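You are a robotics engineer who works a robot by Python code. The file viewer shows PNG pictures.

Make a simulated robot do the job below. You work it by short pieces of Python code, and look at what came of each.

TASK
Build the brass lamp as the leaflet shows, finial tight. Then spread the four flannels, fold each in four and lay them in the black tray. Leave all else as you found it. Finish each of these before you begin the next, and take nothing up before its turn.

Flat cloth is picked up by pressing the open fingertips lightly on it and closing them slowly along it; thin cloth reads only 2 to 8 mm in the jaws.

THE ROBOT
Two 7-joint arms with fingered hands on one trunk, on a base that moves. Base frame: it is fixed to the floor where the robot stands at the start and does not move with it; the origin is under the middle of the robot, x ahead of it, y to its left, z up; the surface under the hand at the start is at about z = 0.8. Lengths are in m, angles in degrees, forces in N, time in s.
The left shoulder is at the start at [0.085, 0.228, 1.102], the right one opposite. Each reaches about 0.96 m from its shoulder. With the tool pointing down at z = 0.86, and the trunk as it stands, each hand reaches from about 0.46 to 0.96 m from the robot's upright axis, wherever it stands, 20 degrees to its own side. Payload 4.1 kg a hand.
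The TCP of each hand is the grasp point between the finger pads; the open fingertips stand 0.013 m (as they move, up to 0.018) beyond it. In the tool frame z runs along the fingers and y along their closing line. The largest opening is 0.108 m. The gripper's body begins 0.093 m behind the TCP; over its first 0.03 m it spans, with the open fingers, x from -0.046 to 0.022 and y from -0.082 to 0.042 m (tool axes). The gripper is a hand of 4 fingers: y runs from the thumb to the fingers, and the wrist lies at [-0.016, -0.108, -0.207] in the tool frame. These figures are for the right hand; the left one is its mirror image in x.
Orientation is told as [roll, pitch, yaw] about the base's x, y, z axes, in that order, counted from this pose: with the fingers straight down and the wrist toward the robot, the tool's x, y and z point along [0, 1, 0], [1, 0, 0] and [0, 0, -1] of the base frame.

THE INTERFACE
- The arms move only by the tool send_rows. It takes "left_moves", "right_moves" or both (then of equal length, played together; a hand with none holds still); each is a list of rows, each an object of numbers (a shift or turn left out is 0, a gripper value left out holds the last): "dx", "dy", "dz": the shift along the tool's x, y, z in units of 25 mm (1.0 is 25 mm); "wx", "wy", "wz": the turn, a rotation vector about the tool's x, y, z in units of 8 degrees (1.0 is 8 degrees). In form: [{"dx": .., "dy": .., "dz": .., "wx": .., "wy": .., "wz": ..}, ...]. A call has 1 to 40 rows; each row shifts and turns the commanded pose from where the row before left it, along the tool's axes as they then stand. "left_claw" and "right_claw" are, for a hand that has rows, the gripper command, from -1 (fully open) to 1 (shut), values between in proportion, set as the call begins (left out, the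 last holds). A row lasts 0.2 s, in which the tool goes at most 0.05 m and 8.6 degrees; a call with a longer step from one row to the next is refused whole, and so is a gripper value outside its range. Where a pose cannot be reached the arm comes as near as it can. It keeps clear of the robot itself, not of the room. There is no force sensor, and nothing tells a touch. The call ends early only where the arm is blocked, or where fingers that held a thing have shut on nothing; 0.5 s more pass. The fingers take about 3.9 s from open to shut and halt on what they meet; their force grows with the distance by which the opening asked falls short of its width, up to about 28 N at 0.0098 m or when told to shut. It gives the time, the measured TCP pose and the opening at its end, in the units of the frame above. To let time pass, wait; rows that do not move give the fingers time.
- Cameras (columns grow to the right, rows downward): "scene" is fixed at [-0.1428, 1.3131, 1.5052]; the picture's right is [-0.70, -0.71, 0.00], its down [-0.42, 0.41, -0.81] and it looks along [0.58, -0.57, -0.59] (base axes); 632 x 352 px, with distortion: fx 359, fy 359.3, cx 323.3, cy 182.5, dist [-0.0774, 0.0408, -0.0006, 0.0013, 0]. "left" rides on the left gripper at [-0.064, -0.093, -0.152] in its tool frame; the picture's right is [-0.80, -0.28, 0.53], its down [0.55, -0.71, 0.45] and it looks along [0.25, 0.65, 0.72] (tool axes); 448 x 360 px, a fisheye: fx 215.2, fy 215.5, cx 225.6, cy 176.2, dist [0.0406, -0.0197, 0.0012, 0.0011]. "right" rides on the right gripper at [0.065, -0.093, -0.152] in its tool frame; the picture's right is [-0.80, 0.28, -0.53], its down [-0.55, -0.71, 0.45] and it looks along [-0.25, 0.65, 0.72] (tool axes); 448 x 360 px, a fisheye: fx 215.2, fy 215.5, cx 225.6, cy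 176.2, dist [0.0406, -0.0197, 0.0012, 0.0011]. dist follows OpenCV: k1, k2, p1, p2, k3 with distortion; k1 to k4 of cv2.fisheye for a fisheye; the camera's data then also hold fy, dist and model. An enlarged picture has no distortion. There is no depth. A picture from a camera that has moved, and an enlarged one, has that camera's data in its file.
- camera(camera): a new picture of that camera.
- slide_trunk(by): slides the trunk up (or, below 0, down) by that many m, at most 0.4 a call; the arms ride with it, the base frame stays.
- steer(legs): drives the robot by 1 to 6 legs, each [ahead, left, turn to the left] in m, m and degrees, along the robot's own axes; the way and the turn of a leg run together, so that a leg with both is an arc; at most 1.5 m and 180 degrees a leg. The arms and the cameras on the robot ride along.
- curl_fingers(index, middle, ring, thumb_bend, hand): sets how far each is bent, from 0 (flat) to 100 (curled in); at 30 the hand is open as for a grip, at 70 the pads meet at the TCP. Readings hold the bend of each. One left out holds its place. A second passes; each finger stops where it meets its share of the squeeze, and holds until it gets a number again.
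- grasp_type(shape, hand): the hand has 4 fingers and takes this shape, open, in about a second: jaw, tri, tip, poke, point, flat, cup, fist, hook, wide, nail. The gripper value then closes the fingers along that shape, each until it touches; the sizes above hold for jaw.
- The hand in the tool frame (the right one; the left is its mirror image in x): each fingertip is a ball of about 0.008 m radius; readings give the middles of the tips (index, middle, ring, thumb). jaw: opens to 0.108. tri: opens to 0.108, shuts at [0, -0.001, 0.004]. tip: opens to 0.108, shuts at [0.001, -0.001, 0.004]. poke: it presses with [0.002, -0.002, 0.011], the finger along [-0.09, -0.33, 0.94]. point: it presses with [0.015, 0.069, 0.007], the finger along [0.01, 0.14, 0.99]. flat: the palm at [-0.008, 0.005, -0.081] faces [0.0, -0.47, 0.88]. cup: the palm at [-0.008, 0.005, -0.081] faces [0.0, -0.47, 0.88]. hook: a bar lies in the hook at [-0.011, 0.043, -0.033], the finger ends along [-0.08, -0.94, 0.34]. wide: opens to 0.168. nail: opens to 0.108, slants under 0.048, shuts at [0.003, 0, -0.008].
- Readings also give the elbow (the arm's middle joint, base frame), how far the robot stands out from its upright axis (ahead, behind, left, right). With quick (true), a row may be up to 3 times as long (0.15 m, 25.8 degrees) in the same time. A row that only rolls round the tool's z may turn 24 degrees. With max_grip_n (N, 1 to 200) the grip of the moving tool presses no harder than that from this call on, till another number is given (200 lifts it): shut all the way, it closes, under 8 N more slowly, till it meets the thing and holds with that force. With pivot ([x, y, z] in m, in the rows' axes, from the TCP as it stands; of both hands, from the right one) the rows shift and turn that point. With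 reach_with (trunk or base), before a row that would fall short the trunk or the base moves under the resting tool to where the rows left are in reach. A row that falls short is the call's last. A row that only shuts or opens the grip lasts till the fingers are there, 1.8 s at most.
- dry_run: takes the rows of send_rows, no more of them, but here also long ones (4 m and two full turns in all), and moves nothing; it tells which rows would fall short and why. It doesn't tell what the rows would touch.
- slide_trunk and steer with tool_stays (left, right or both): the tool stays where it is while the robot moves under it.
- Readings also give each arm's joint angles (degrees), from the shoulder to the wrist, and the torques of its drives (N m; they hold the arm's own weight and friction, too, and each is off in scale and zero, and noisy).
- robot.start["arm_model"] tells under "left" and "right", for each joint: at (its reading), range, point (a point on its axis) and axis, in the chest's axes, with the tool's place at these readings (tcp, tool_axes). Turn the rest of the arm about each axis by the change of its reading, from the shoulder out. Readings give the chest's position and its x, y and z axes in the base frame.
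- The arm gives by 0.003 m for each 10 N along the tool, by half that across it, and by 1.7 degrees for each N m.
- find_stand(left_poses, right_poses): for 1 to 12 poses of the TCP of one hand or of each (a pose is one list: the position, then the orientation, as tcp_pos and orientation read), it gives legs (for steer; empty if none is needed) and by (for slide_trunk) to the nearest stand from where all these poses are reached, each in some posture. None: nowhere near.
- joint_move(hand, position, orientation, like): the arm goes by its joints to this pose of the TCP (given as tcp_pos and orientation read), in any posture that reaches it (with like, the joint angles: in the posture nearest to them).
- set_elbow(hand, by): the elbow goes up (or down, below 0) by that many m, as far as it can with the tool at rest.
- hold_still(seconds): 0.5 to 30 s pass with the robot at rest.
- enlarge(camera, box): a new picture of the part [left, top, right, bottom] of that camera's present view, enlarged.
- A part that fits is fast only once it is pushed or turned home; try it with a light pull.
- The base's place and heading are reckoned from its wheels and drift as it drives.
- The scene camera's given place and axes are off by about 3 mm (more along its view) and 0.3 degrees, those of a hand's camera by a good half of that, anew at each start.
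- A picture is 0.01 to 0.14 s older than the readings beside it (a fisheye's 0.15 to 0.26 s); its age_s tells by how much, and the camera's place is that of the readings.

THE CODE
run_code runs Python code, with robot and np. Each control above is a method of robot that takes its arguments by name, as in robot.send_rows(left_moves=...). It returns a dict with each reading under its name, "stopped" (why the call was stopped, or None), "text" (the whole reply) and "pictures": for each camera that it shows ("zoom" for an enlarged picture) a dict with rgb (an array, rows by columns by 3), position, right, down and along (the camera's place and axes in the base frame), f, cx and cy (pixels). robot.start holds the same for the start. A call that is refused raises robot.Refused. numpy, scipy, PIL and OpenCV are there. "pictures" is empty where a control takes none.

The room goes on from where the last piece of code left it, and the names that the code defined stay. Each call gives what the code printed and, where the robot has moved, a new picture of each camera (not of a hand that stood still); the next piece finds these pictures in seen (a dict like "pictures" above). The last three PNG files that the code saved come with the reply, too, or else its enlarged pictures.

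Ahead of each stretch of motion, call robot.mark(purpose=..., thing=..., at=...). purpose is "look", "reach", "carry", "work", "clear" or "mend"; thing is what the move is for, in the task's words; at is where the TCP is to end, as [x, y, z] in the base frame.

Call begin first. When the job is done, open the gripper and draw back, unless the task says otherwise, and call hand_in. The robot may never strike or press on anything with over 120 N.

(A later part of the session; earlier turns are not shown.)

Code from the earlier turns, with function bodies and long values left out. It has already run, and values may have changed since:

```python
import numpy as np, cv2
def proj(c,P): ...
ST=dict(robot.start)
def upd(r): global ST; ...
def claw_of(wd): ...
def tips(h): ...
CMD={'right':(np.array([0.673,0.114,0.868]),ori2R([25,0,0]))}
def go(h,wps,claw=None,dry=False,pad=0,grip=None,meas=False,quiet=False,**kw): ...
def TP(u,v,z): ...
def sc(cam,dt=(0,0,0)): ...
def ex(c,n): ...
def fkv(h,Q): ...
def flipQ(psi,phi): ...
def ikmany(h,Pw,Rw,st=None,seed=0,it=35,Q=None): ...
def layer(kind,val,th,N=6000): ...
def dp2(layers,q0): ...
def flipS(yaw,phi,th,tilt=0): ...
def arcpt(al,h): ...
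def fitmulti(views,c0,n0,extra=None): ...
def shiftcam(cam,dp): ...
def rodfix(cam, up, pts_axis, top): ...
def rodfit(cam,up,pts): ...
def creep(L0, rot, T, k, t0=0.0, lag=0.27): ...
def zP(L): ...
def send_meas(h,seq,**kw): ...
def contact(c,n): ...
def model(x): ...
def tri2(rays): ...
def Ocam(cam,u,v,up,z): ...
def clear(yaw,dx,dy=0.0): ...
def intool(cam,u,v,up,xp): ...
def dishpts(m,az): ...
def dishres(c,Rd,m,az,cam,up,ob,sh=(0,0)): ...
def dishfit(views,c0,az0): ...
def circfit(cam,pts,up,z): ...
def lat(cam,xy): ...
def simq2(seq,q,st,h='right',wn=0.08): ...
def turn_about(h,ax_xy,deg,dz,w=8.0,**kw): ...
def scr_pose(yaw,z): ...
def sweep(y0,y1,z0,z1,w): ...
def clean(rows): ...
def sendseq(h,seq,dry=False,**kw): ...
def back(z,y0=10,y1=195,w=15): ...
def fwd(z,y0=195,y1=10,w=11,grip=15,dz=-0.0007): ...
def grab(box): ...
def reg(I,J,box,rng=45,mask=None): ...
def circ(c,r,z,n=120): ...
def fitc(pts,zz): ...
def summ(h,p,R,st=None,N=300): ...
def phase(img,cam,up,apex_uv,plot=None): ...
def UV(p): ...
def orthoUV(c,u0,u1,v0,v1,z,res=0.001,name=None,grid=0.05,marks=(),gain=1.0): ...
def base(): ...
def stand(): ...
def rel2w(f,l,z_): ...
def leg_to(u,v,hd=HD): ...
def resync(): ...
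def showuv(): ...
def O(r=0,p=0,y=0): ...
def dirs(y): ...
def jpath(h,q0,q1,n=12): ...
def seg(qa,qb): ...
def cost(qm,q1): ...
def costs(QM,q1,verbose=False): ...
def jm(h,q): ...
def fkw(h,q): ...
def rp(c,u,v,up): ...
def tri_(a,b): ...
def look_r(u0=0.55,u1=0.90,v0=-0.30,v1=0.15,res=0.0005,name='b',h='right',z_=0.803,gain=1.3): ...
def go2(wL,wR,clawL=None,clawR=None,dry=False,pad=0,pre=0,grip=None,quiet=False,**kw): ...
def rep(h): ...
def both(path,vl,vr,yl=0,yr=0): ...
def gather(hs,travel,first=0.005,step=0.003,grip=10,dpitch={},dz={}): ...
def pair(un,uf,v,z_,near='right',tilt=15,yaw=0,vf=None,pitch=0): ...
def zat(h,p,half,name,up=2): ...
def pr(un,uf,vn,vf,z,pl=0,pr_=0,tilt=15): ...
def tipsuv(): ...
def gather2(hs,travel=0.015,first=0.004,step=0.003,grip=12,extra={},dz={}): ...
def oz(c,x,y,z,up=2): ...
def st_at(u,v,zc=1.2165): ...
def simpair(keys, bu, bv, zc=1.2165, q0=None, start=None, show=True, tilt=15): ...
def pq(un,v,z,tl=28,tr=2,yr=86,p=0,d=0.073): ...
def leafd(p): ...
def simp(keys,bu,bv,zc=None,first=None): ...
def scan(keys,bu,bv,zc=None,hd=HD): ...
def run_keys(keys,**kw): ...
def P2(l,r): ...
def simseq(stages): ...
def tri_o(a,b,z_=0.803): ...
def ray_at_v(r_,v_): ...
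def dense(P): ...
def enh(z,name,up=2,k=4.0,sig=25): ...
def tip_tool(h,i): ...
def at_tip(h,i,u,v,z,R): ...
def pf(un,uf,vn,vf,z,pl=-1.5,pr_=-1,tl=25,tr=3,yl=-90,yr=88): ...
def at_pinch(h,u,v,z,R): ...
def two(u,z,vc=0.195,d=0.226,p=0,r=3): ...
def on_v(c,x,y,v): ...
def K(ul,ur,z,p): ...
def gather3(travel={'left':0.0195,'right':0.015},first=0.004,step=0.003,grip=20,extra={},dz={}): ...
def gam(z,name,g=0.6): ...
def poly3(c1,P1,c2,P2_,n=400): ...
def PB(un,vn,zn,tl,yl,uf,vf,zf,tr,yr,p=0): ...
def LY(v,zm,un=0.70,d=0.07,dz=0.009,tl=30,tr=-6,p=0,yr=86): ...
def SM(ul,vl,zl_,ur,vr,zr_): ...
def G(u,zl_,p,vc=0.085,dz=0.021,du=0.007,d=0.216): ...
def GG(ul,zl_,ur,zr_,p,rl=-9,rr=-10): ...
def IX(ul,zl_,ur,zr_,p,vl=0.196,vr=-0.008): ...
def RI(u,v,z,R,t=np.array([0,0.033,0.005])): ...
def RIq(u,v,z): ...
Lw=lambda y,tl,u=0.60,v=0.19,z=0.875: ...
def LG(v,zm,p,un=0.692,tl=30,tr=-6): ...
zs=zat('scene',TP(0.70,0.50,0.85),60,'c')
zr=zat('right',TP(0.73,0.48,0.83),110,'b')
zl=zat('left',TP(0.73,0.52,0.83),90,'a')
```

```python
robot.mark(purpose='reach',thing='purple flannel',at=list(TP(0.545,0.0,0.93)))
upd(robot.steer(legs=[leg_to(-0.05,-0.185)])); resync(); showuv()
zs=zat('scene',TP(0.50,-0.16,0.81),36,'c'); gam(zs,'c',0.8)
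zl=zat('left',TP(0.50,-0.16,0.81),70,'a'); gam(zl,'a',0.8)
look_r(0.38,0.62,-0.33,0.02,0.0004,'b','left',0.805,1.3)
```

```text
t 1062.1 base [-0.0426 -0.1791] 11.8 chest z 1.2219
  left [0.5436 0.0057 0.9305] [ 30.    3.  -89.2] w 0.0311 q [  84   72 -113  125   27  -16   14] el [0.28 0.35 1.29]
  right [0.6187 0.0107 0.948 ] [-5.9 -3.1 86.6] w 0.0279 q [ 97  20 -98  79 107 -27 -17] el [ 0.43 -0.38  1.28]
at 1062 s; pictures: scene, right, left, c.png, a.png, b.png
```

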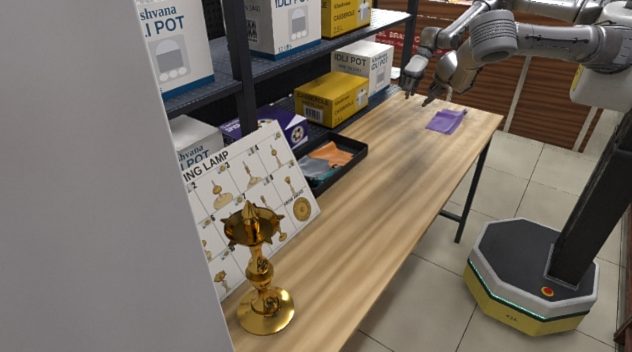

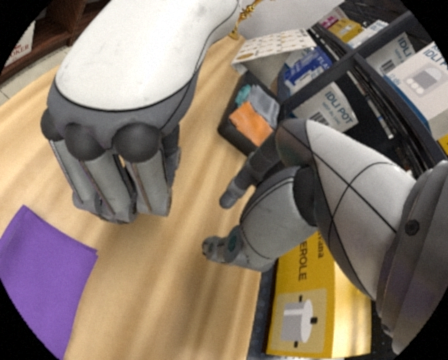

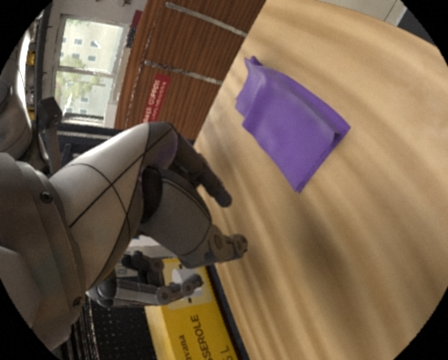

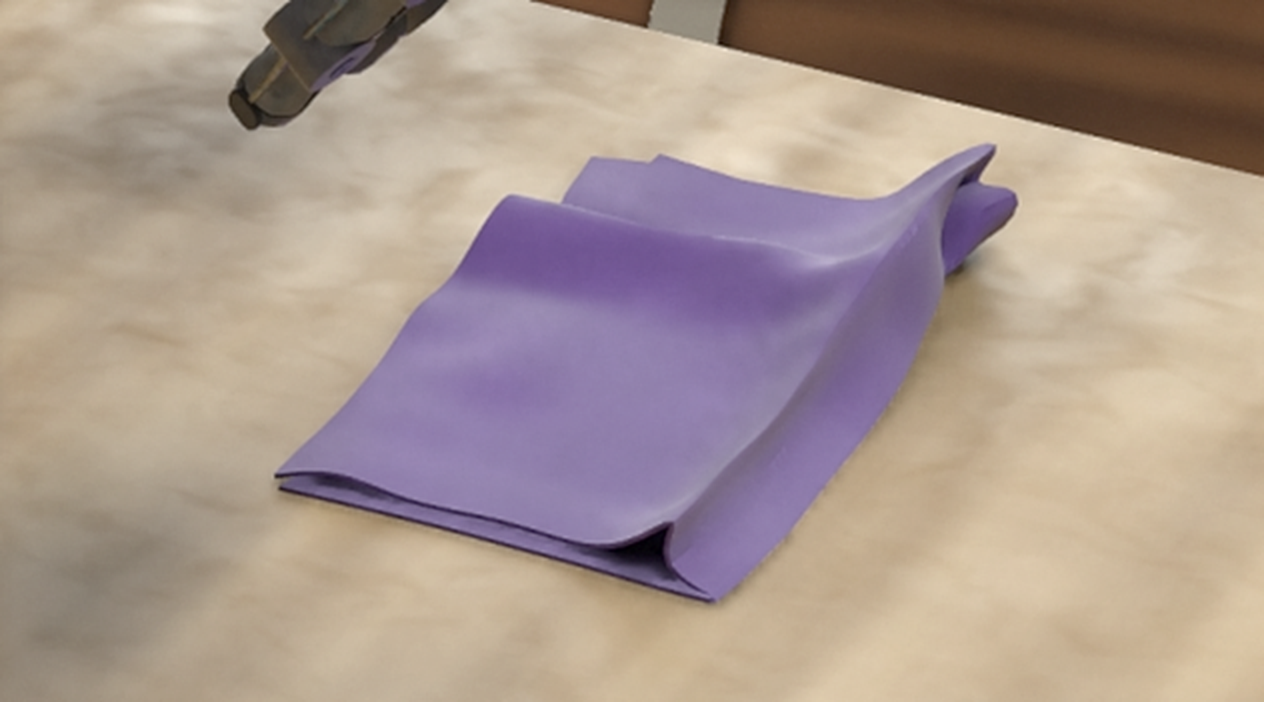

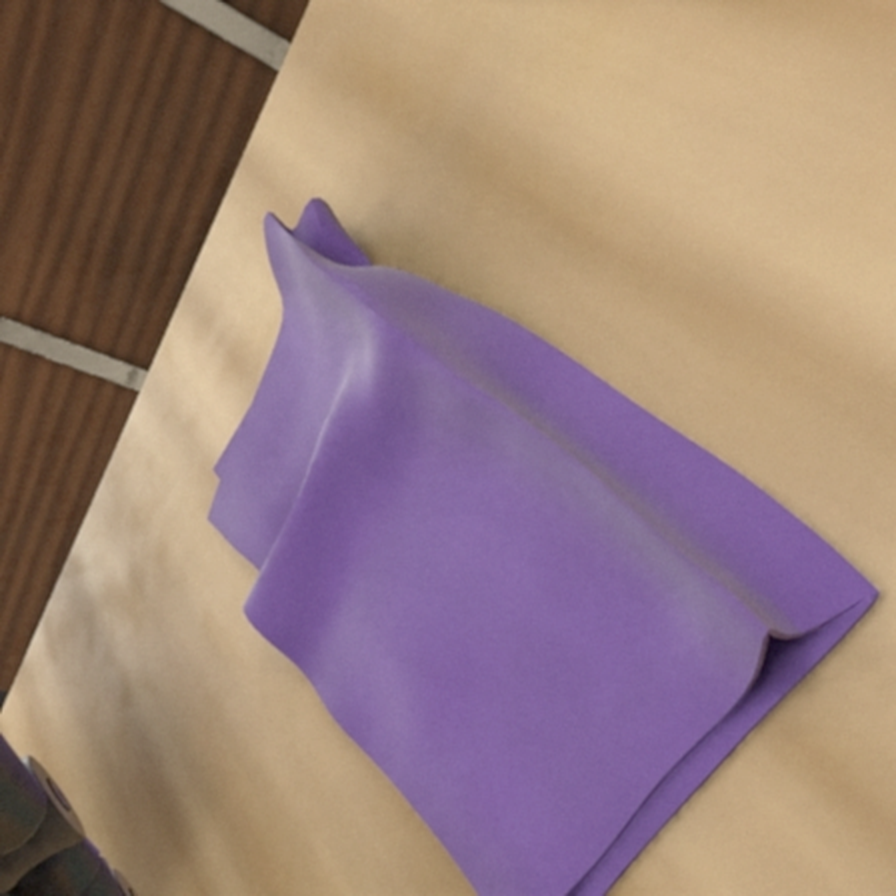

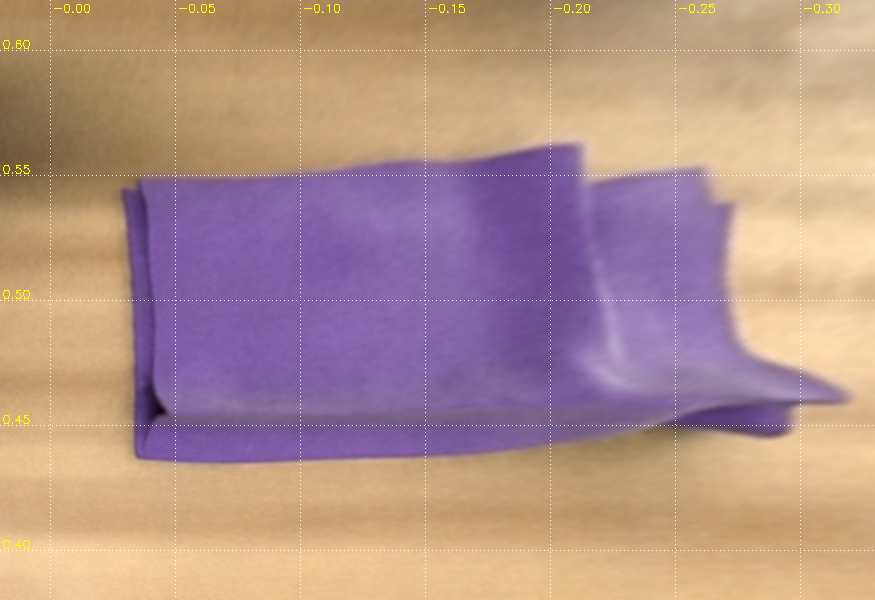

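```python
S=sc(zs,dt=tuple(TP(-0.004,0.020,0.004)))
print('crease L',oz(zl,879,594,0.803),oz(S,718,601,0.803))
print('pleat L',tri_(rp(zl,770,635,2),rp(S,672,523,2)),'crease L',tri_(rp(zl,879,594,2),rp(S,718,601,2)))
print('ridge end',tri_(rp(zl,245,610,2),rp(S,507,196,2)),'pleat R',tri_(rp(zl,270,212,2),rp(S,994,145,2)),'crease R',tri_(rp(zl,318,198,2),rp(S,1017,200,2)))
print('top R',tri_(rp(zl,214,468,2),rp(S,660,155,2)),'bot R',tri_(rp(zl,208,518,2),rp(S,591,158,2)))
RLA=O(18,-1.5,-90); 
Rw=(TP(0.575,-0.22,0.89),O(16,0,88))
keys=[((TP(0.447,-0.16,0.86),RLA),Rw),((TP(0.447,-0.16,0.811),RLA),Rw),((TP(0.457,-0.16,0.878),RLA),at_pinch('right',0.53,-0.16,0.828,O(18,0,88)))]
simseq([(-0.0426,-0.1791,keys)])
run_keys(keys,dry=True,v=0.03)
```

```text
crease L [ 0.4372 -0.0355  0.803 ] [ 0.4368 -0.0467  0.803 ]
pleat L (array([ 0.4498, -0.0332,  0.8267]), np.float64(1.1)) crease L (array([ 0.4348, -0.0319,  0.8104]), np.float64(1.6))
ridge end (array([ 0.5463, -0.1753,  0.8332]), np.float64(2.6)) pleat R (array([ 0.4471, -0.244 ,  0.8491]), np.float64(4.0)) crease R (array([ 0.4384, -0.2466,  0.8347]), np.float64(4.0))
top R (array([ 0.5247, -0.2298,  0.8322]), np.float64(1.4)) bot R (array([ 0.5421, -0.2286,  0.8264]), np.float64(2.1))
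base -0.0426 -0.1791
   left [ 0.447 -0.16   0.86 ] e 0.000 m 14 q [ 61.  51. -92. 129.  30. -39.  17.] el [0.34 0.28 1.14] wr [ 0.4  -0.05  1.06]
   left [ 0.447 -0.16   0.811] e 0.000 m 16 q [ 54.  48. -90. 124.  27. -38.  12.] el [0.33 0.28 1.09] wr [ 0.4  -0.05  1.01]
   left [ 0.457 -0.16   0.878] e 0.000 m 14 q [ 60.  51. -86. 130.  37. -42.  11.] el [0.34 0.28 1.13] wr [ 0.41 -0.05  1.08]
   right [ 0.575 -0.22   0.89 ] e 0.000 m 42 q [ 66.  38. -65.  85. 108. -65. -33.] el [ 0.39 -0.56  1.14] wr [ 0.64 -0.33  1.08]
   right [ 0.575 -0.22   0.89 ] e 0.000 m 49 q [ 65.  38. -64.  85. 107. -66. -33.] el [ 0.39 -0.56  1.13] wr [ 0.64 -0.33  1.08]
   right [ 0.531 -0.158  0.832] e 0.000 m 49 q [ 60.  30. -64.  86.  98. -63. -27.] el [ 0.38 -0.53  1.08] wr [ 0.61 -0.27  1.02]
13 rows: every row is in reach
at 1062 s; pictures: scene
```

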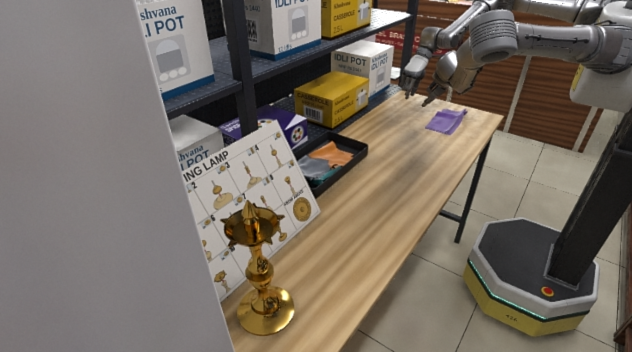

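```python
robot.mark(purpose='reach',thing='purple flannel',at=list(TP(0.447,-0.16,0.86)))
run_keys([((TP(0.447,-0.158,0.862),RLA),Rw)],clawL=claw_of(0.036),clawR=claw_of(0.05),v=0.04,quiet=True); tipsuv()
zl=zat('left',TP(0.49,-0.16,0.81),125,'a'); gam(zl,'a',0.8)
zr=zat('right',TP(0.49,-0.16,0.81),100,'b'); gam(zr,'b',0.8)
look_r(0.38,0.62,-0.33,0.02,0.0004,'c','right',0.805,1.3)
```

```text
left index [ 0.448  -0.1824  0.8571] thumb [ 0.4502 -0.1312  0.8591]
right index [ 0.5755 -0.1864  0.8843] thumb [ 0.5768 -0.2524  0.8849]
at 1065 s; pictures: scene, right, left, a.png, b.png, c.png
```

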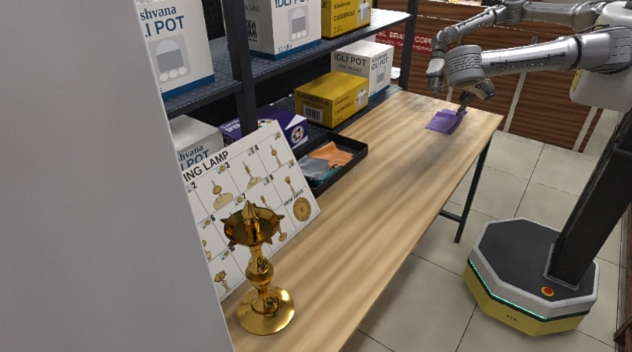

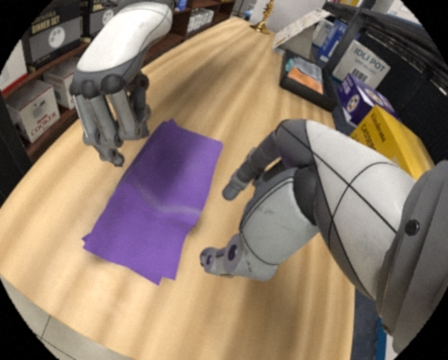

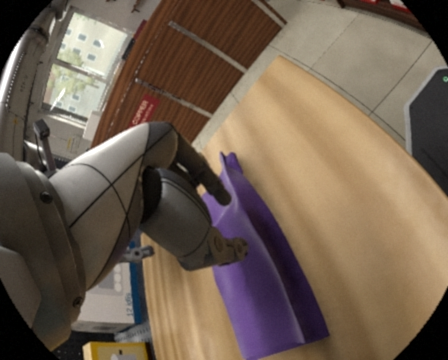

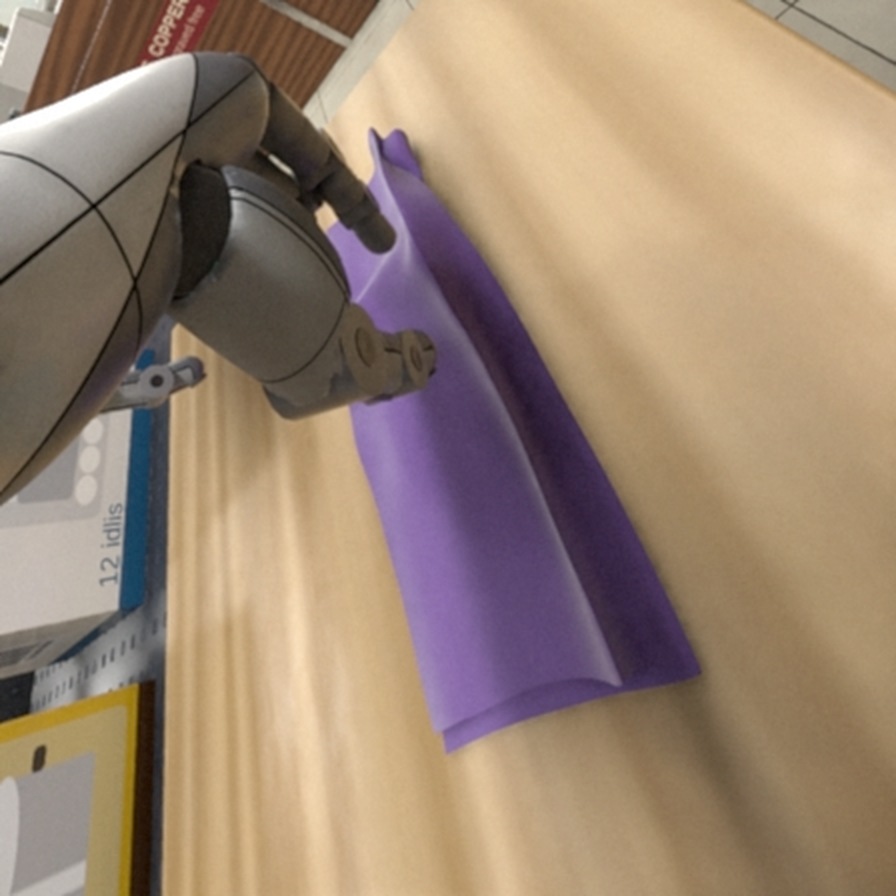

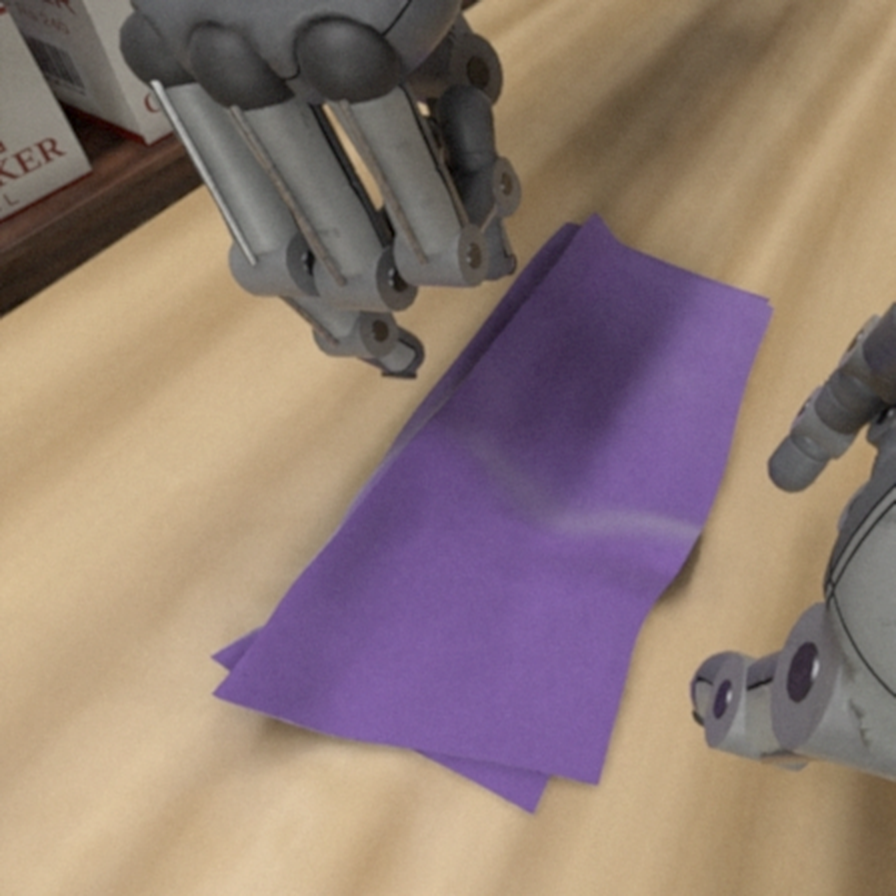

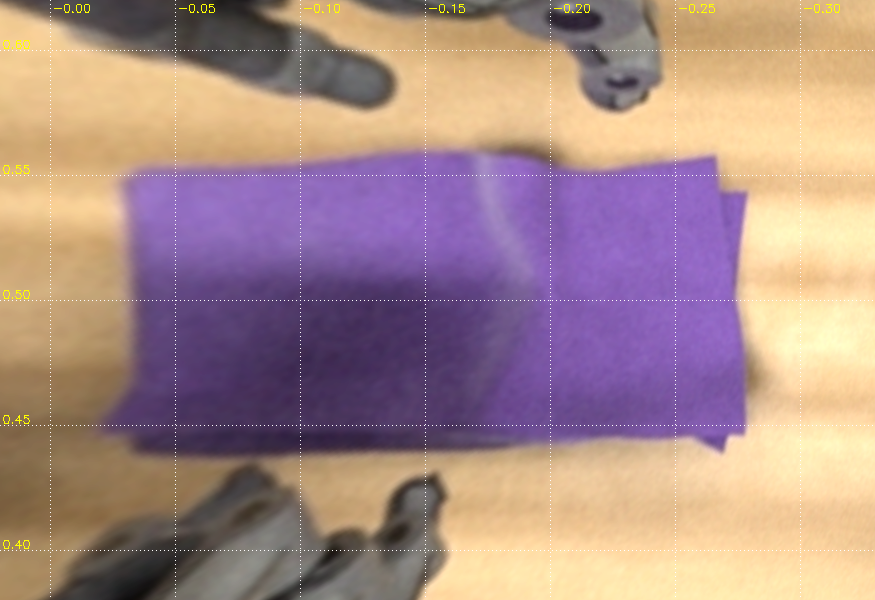

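```python
print('pleat L end',tri_(rp(zl,621,686,2),rp(zr,596,212,2)),'crease L end',tri_(rp(zl,701,675,2),rp(zr,570,223,2)))
print('pleat R end',tri_(rp(zl,372,128,2),rp(zr,213,693,2)),'crease R end',tri_(rp(zl,400,129,2),rp(zr,211,657,2)))
print('pleat',poly3(zl,[(570,560),(520,430),(470,340),(430,275),(400,215)],zr,[(596,212),(540,290),(480,360),(420,430),(350,515),(280,605),(213,693)]))
print('crease',[oz(zl,x,y,0.803) for x,y in [(660,580),(610,480),(560,385),(510,305),(470,245),(430,190)]])
zs=zat('scene',TP(0.46,-0.17,0.82),22,'c'); gam(zs,'c',0.8)
```

```text
pleat L end (array([ 0.4532, -0.0374,  0.8189]), np.float64(2.3)) crease L end (array([ 0.4389, -0.0336,  0.8023]), np.float64(2.4))
pleat R end (array([ 0.4547, -0.2803,  0.8244]), np.float64(0.0)) crease R end (array([ 0.4435, -0.2712,  0.8149]), np.float64(0.3))
pleat [[(array([ 0.4532, -0.0672,  0.8144]), np.float64(0.0), array([565., 256.]))], [(array([ 0.4524, -0.1063,  0.8124]), np.float64(0.2), array([523., 310.]))], [(array([ 0.4535, -0.143 ,  0.8179]), np.float64(0.1), array([481., 359.]))], [(array([ 0.4552, -0.1754,  0.8245]), np.float64(0.0), array([438., 409.]))], [(array([ 0.4558, -0.2109,  0.8283]), np.float64(0.1), array([378., 481.]))]]
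crease [array([ 0.4343, -0.0557,  0.803 ]), array([ 0.4338, -0.0824,  0.803 ]), array([ 0.434 , -0.1149,  0.803 ]), array([ 0.4376, -0.1519,  0.803 ]), array([ 0.4423, -0.1882,  0.803 ]), array([ 0.4497, -0.2322,  0.803 ])]
at 1065 s; pictures: c.png
```

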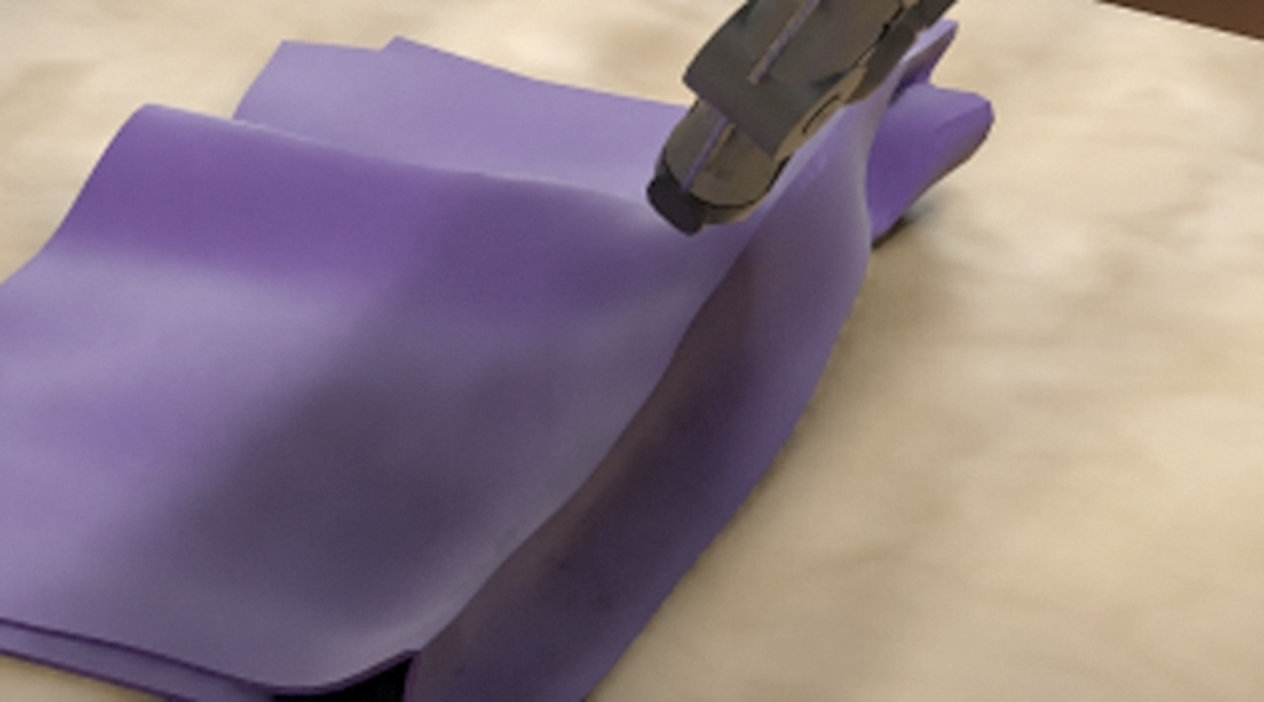

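```python
RLA=O(18,-1.5,-87)
robot.mark(purpose='reach',thing='purple flannel',at=list(TP(0.449,-0.159,0.811)))
go('left',[(TP(0.439,-0.159,0.838),RLA),(TP(0.449,-0.159,0.8108),RLA)],v=0.011,blend=0.006,quiet=True); tipsuv()
zl=zat('left',TP(0.47,-0.16,0.81),110,'a'); gam(zl,'a',0.8)
zr=zat('right',TP(0.49,-0.16,0.81),90,'b'); gam(zr,'b',0.8)
zs=zat('scene',TP(0.48,-0.16,0.82),26,'c'); gam(zs,'c',0.8)
```

```text
err mm [0.2 0.1 2.6] deg [0.07 0.12 0.1 ] torq [15.81, 6.84, 6.68, 2.94, -0.43, 0.31, -0.05]
left index [ 0.4515 -0.184   0.8106] thumb [ 0.4505 -0.132   0.8112]
right index [ 0.5754 -0.1867  0.8845] thumb [ 0.5765 -0.2527  0.8851]
at 1067 s; pictures: scene, left, a.png, b.png, c.png
```

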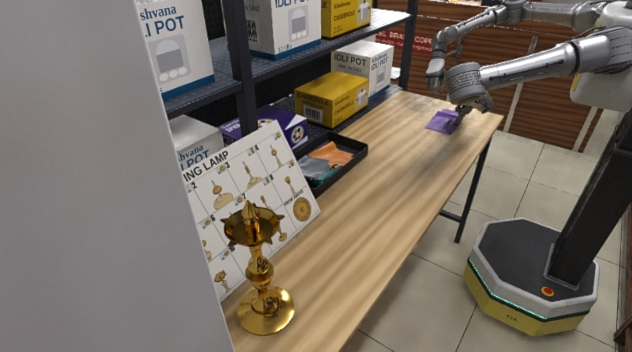

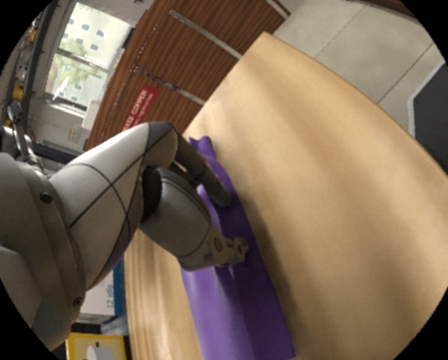

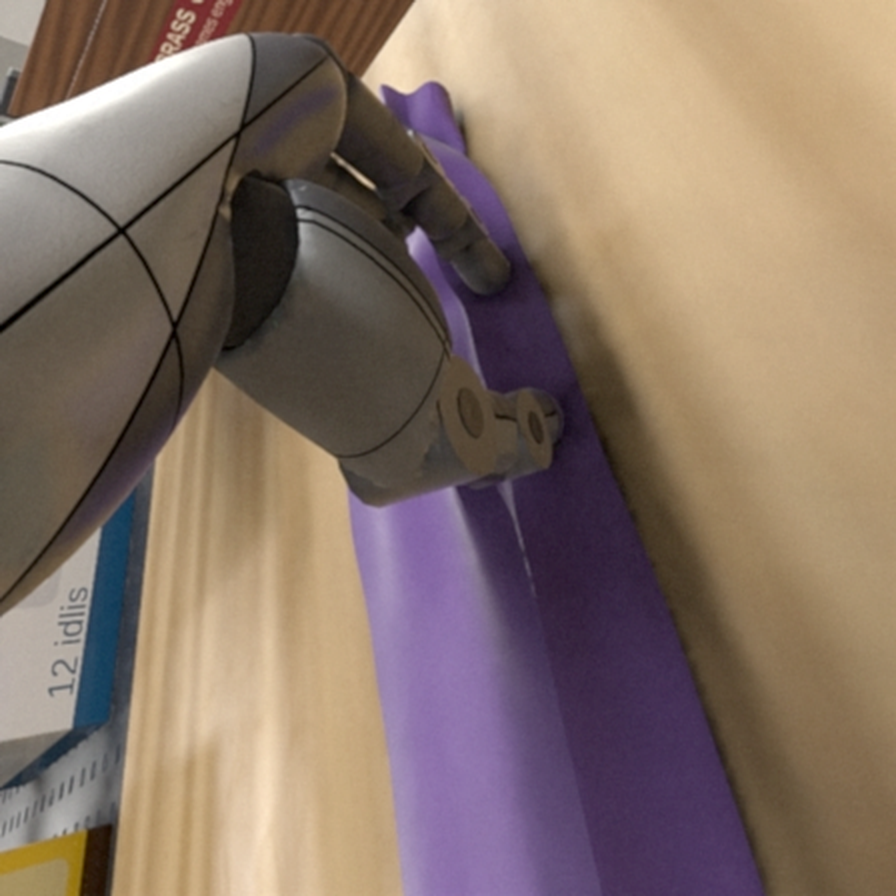

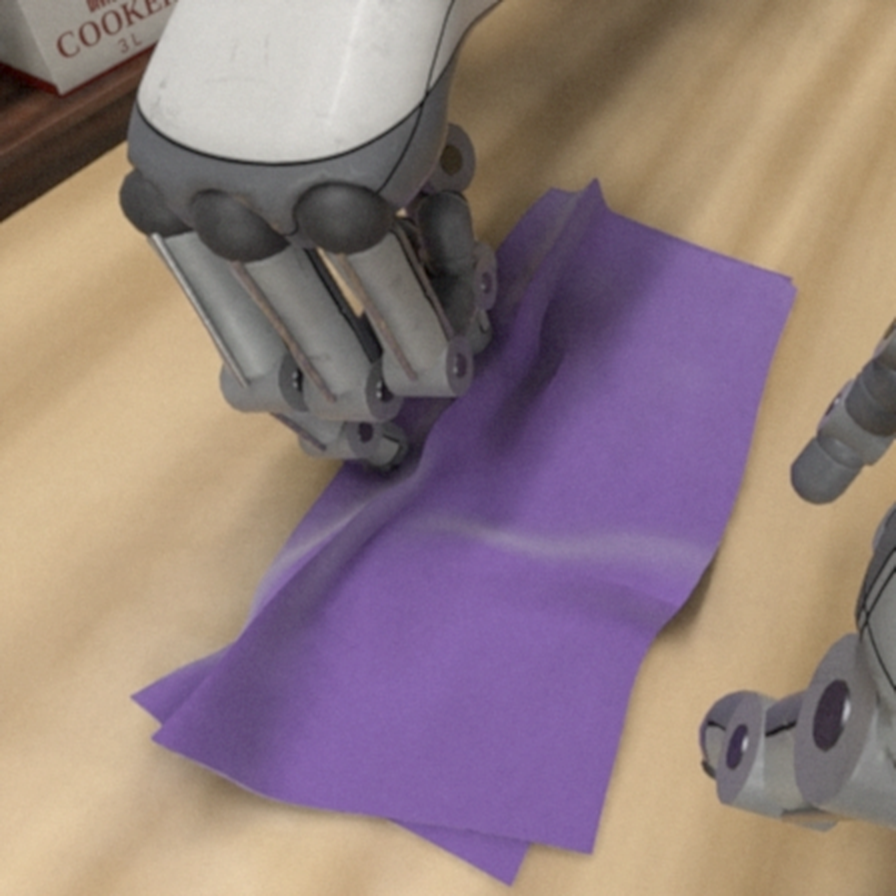

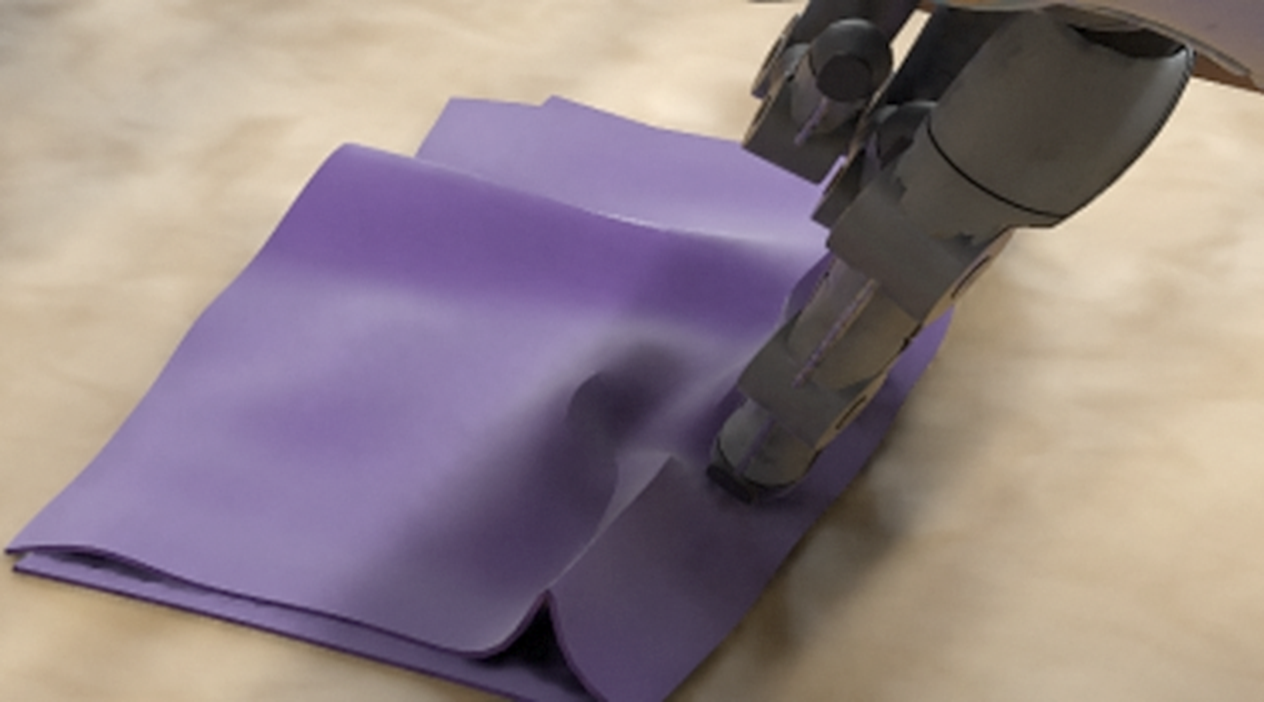

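```python
robot.mark(purpose='work',thing='purple flannel: second fold',at=list(TP(0.455,-0.159,0.878)))
gather3(travel={'left':0.016},grip=14); print(ST['left_width'])
p,R=CMD['left']
go('left',[(p+[0,0,0.012],R),(TP(0.455,-0.159,0.878),R)],v=0.014,blend=0.008,quiet=True); tipsuv(); print(ST['left_width'])
zl=zat('left',TP(0.48,-0.16,0.83),110,'a'); gam(zl,'a',0.8)
zr=zat('right',TP(0.49,-0.16,0.83),80,'b'); gam(zr,'b',0.8)
zs=zat('scene',TP(0.49,-0.16,0.83),26,'c'); gam(zs,'c',0.8)
```

```text
t 1068.2 left [ 0.4486 -0.1436  0.8144] [ 18.3  -1.6 -87. ] err [ 0.5 -0.6  3.6] w 0.0014 tq [14.24, 7.92, 4.37, 3.04] el [0.34 0.28 1.14]
     tip y [0.009, -0.0055, -0.0073, -0.0113] z [0.8093 0.8652 0.8798 0.8106]
0.0014
err mm [0.2 1.  0.3] deg [ 0.02 -0.1   0.1 ] torq [18.42, 7.92, 8.96, 3.29, -0.85, 0.68, -0.1]
left index [ 0.4555 -0.1631  0.8723] thumb [ 0.4552 -0.1459  0.8742]
right index [ 0.5756 -0.1866  0.8844] thumb [ 0.5767 -0.2526  0.885 ]
0.0
at 1070 s; pictures: scene, left, a.png, b.png, c.png
```

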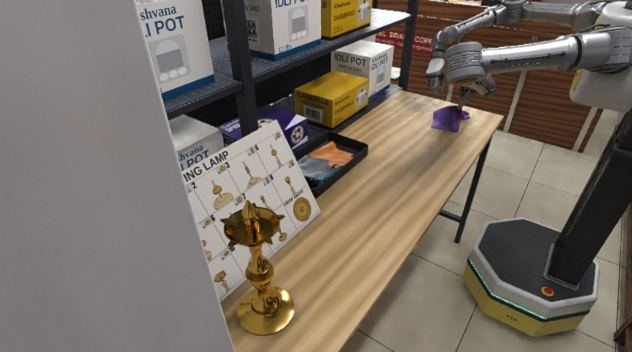

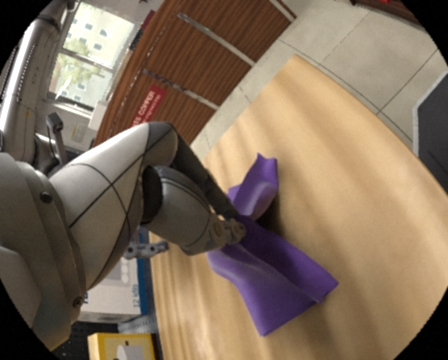

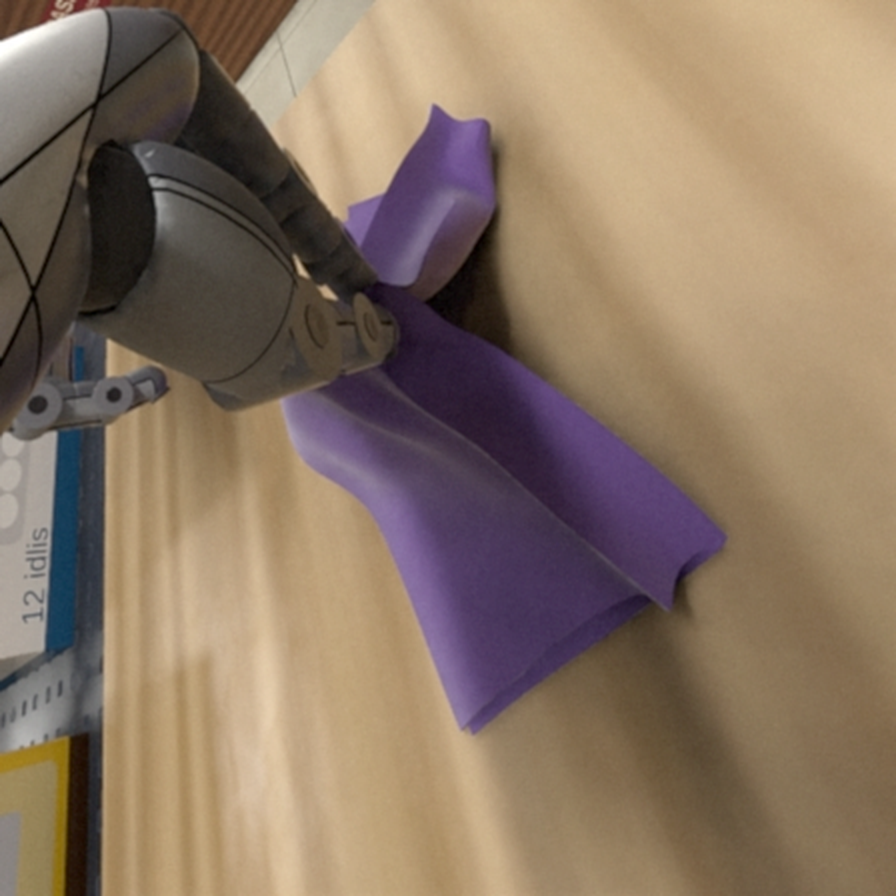

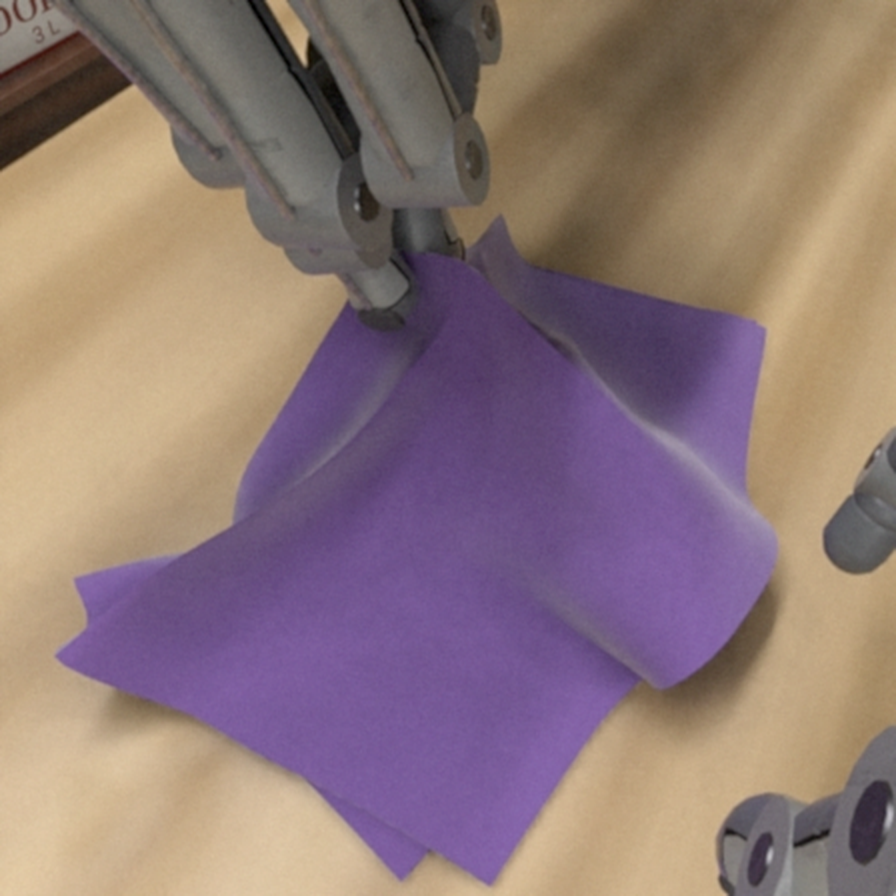

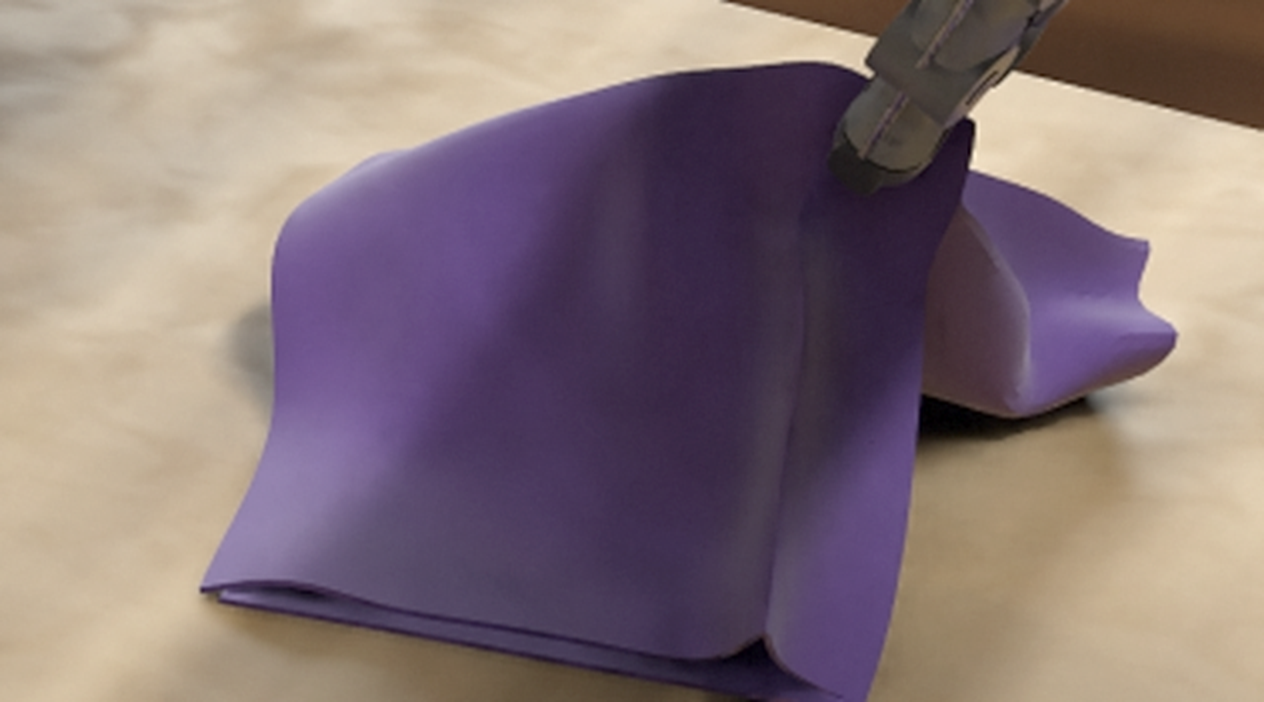

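```python
from scipy.optimize import least_squares
cLR={'topL':((463,729),(765,327),(201,591)),'pleatL':((668,610),(500,214),(763,636)),'pleatR':((434,103),(55,657),(1148,243)),'creaseR':((487,121),(75,578),(1178,337))}
X={}
for k,(a,b,c) in cLR.items():
    X[k]=tri2([rp(zl,*a,2),rp(zr,*b,2)]); print(k,tri_(rp(zl,*a,2),rp(zr,*b,2)))
def res(d):
    S=sc(zs,dt=tuple(TP(d[0],d[1],0.004)))
    return np.concatenate([(proj(S,[X[k]])[0]+0.5)*2-np.array(cLR[k][2]) for k in cLR])
o=least_squares(res,[0,0.02]); print(o.x,np.round(o.fun)); SDT=tuple(TP(o.x[0],o.x[1],0.004)); S=sc(zs,dt=SDT)
print('thumb',(proj(S,[tips('left')[3]])[0]+0.5)*2)
print('left shoulder',tri_(rp(zr,775,535,2),rp(S,280,228,2)),'right shoulder',tri_(rp(zr,665,688,2),rp(S,380,155,2)))
print('edge',poly3(zr,[(765,327),(752,430),(748,500),(776,545),(755,610),(715,660),(670,688)],S,[(201,591),(245,510),(270,430),(273,300),(280,228),(330,185),(380,155),(400,150)]))
print('ridge',poly3(S,[(800,62),(700,72),(600,92),(500,118),(400,155)],zr,[(430,253),(480,275),(540,335),(610,395),(690,470),(760,520)]))
print('topR',oz(zr,491,885,0.804),'botR',oz(zr,402,880,0.802))
```

```text
topL (array([ 0.531 , -0.0527,  0.8032]), np.float64(2.4))
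pleatL (array([ 0.4363, -0.0666,  0.8195]), np.float64(1.0))
pleatR (array([ 0.4285, -0.2473,  0.8233]), np.float64(0.6))
creaseR (array([ 0.4151, -0.2273,  0.8151]), np.float64(0.8))
[-0.0052  0.0341] [ 15.  -6.   4. -18.  -8.  16. -11.  16.]
thumb [881.2145 155.9776]
left shoulder (array([ 0.5626, -0.1521,  0.8282]), np.float64(1.0)) right shoulder (array([ 0.5561, -0.2033,  0.8249]), np.float64(6.8))
edge [[(array([ 0.5322, -0.0501,  0.8035]), np.float64(0.0), array([204., 586.])), (array([ 0.5342, -0.0753,  0.8274]), np.float64(0.0), array([270., 416.])), (array([ 0.5371, -0.1129,  0.8632]), np.float64(0.0), array([368., 162.]))], [(array([ 0.5425, -0.0873,  0.7904]), np.float64(0.0), array([217., 561.])), (array([ 0.5432, -0.1051,  0.8112]), np.float64(0.0), array([270., 425.])), (array([ 0.5449, -0.1398,  0.8518]), np.float64(0.1), array([372., 160.]))], [(array([ 0.5506, -0.1267,  0.8042]), np.float64(0.0), array([271., 408.])), (array([ 0.551 , -0.1559,  0.8435]), np.float64(0.0), array([365., 164.]))], [(array([ 0.5631, -0.152 ,  0.8232]), np.float64(0.0), array([278., 253.])), (array([ 0.5628, -0.1561,  0.8292]), np.float64(0.0), array([292., 217.]))], [(array([ 0.5648, -0.1627,  0.8039]), np.float64(0.0), array([272., 324.])), (array([ 0.5637, -0.177 ,  0.8277]), np.float64(0.0), array([328., 187.]))], [(array([ 0.5585, -0.1957,  0.8295]), np.float64(0.0), array([392., 152.]))], [(array([ 0.5551, -0.2043,  0.8265]), np.float64(4.5), array([400., 150.]))]]
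ridge [[(array([ 0.4756, -0.1554,  0.8838]), np.float64(0.0), array([483., 278.]))], [(array([ 0.494 , -0.1591,  0.8758]), np.float64(0.0), array([549., 343.]))], [(array([ 0.5115, -0.16  ,  0.8669]), np.float64(0.0), array([613., 398.]))], [(array([ 0.5291, -0.1611,  0.8567]), np.float64(0.0), array([672., 453.]))], [(array([ 0.5456, -0.159 ,  0.8456]), np.float64(0.1), array([727., 496.]))]]
topR [ 0.53   -0.2555  0.804 ] botR [ 0.5113 -0.2604  0.802 ]
at 1070 s; pictures: none, as the robot has not moved
```

```python
RRB=O(22,0,88)
robot.mark(purpose='reach',thing='purple flannel',at=list(TP(0.526,-0.166,0.83)))
wp=[at_pinch('right',0.555,-0.168,0.880,RRB),at_pinch('right',0.526,-0.166,0.831,RRB)]
go('right',wp,dry=True,v=0.02,blend=0.015)
go('right',wp,claw=claw_of(0.062),v=0.018,blend=0.015,quiet=True); tipsuv()
zl=zat('left',TP(0.50,-0.16,0.83),80,'a'); gam(zl,'a',0.7)
zr=zat('right',TP(0.51,-0.165,0.83),90,'b'); gam(zr,'b',0.8)
zs=zat('scene',TP(0.50,-0.16,0.835),26,'c'); gam(zs,'c',0.8)
```

```text
7 rows: every row is in reach
right fingertips at the last pose, as now bent (base frame): [[0.543, -0.028, 0.829], [0.578, -0.06, 0.879], [0.598, -0.06, 0.88], [0.556, -0.093, 0.83]]
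err mm [ 0.6  0.3 -1. ] deg [-0.08 -0.11  0.  ] torq [23.41, 6.03, 10.13, -0.75, 0.01, 0.39, -0.04]
left index [ 0.4557 -0.1631  0.8722] thumb [ 0.4555 -0.1458  0.8741]
right index [ 0.5272 -0.1255  0.8285] thumb [ 0.5299 -0.2027  0.8299]
at 1073 s; pictures: scene, right, a.png, b.png, c.png
```

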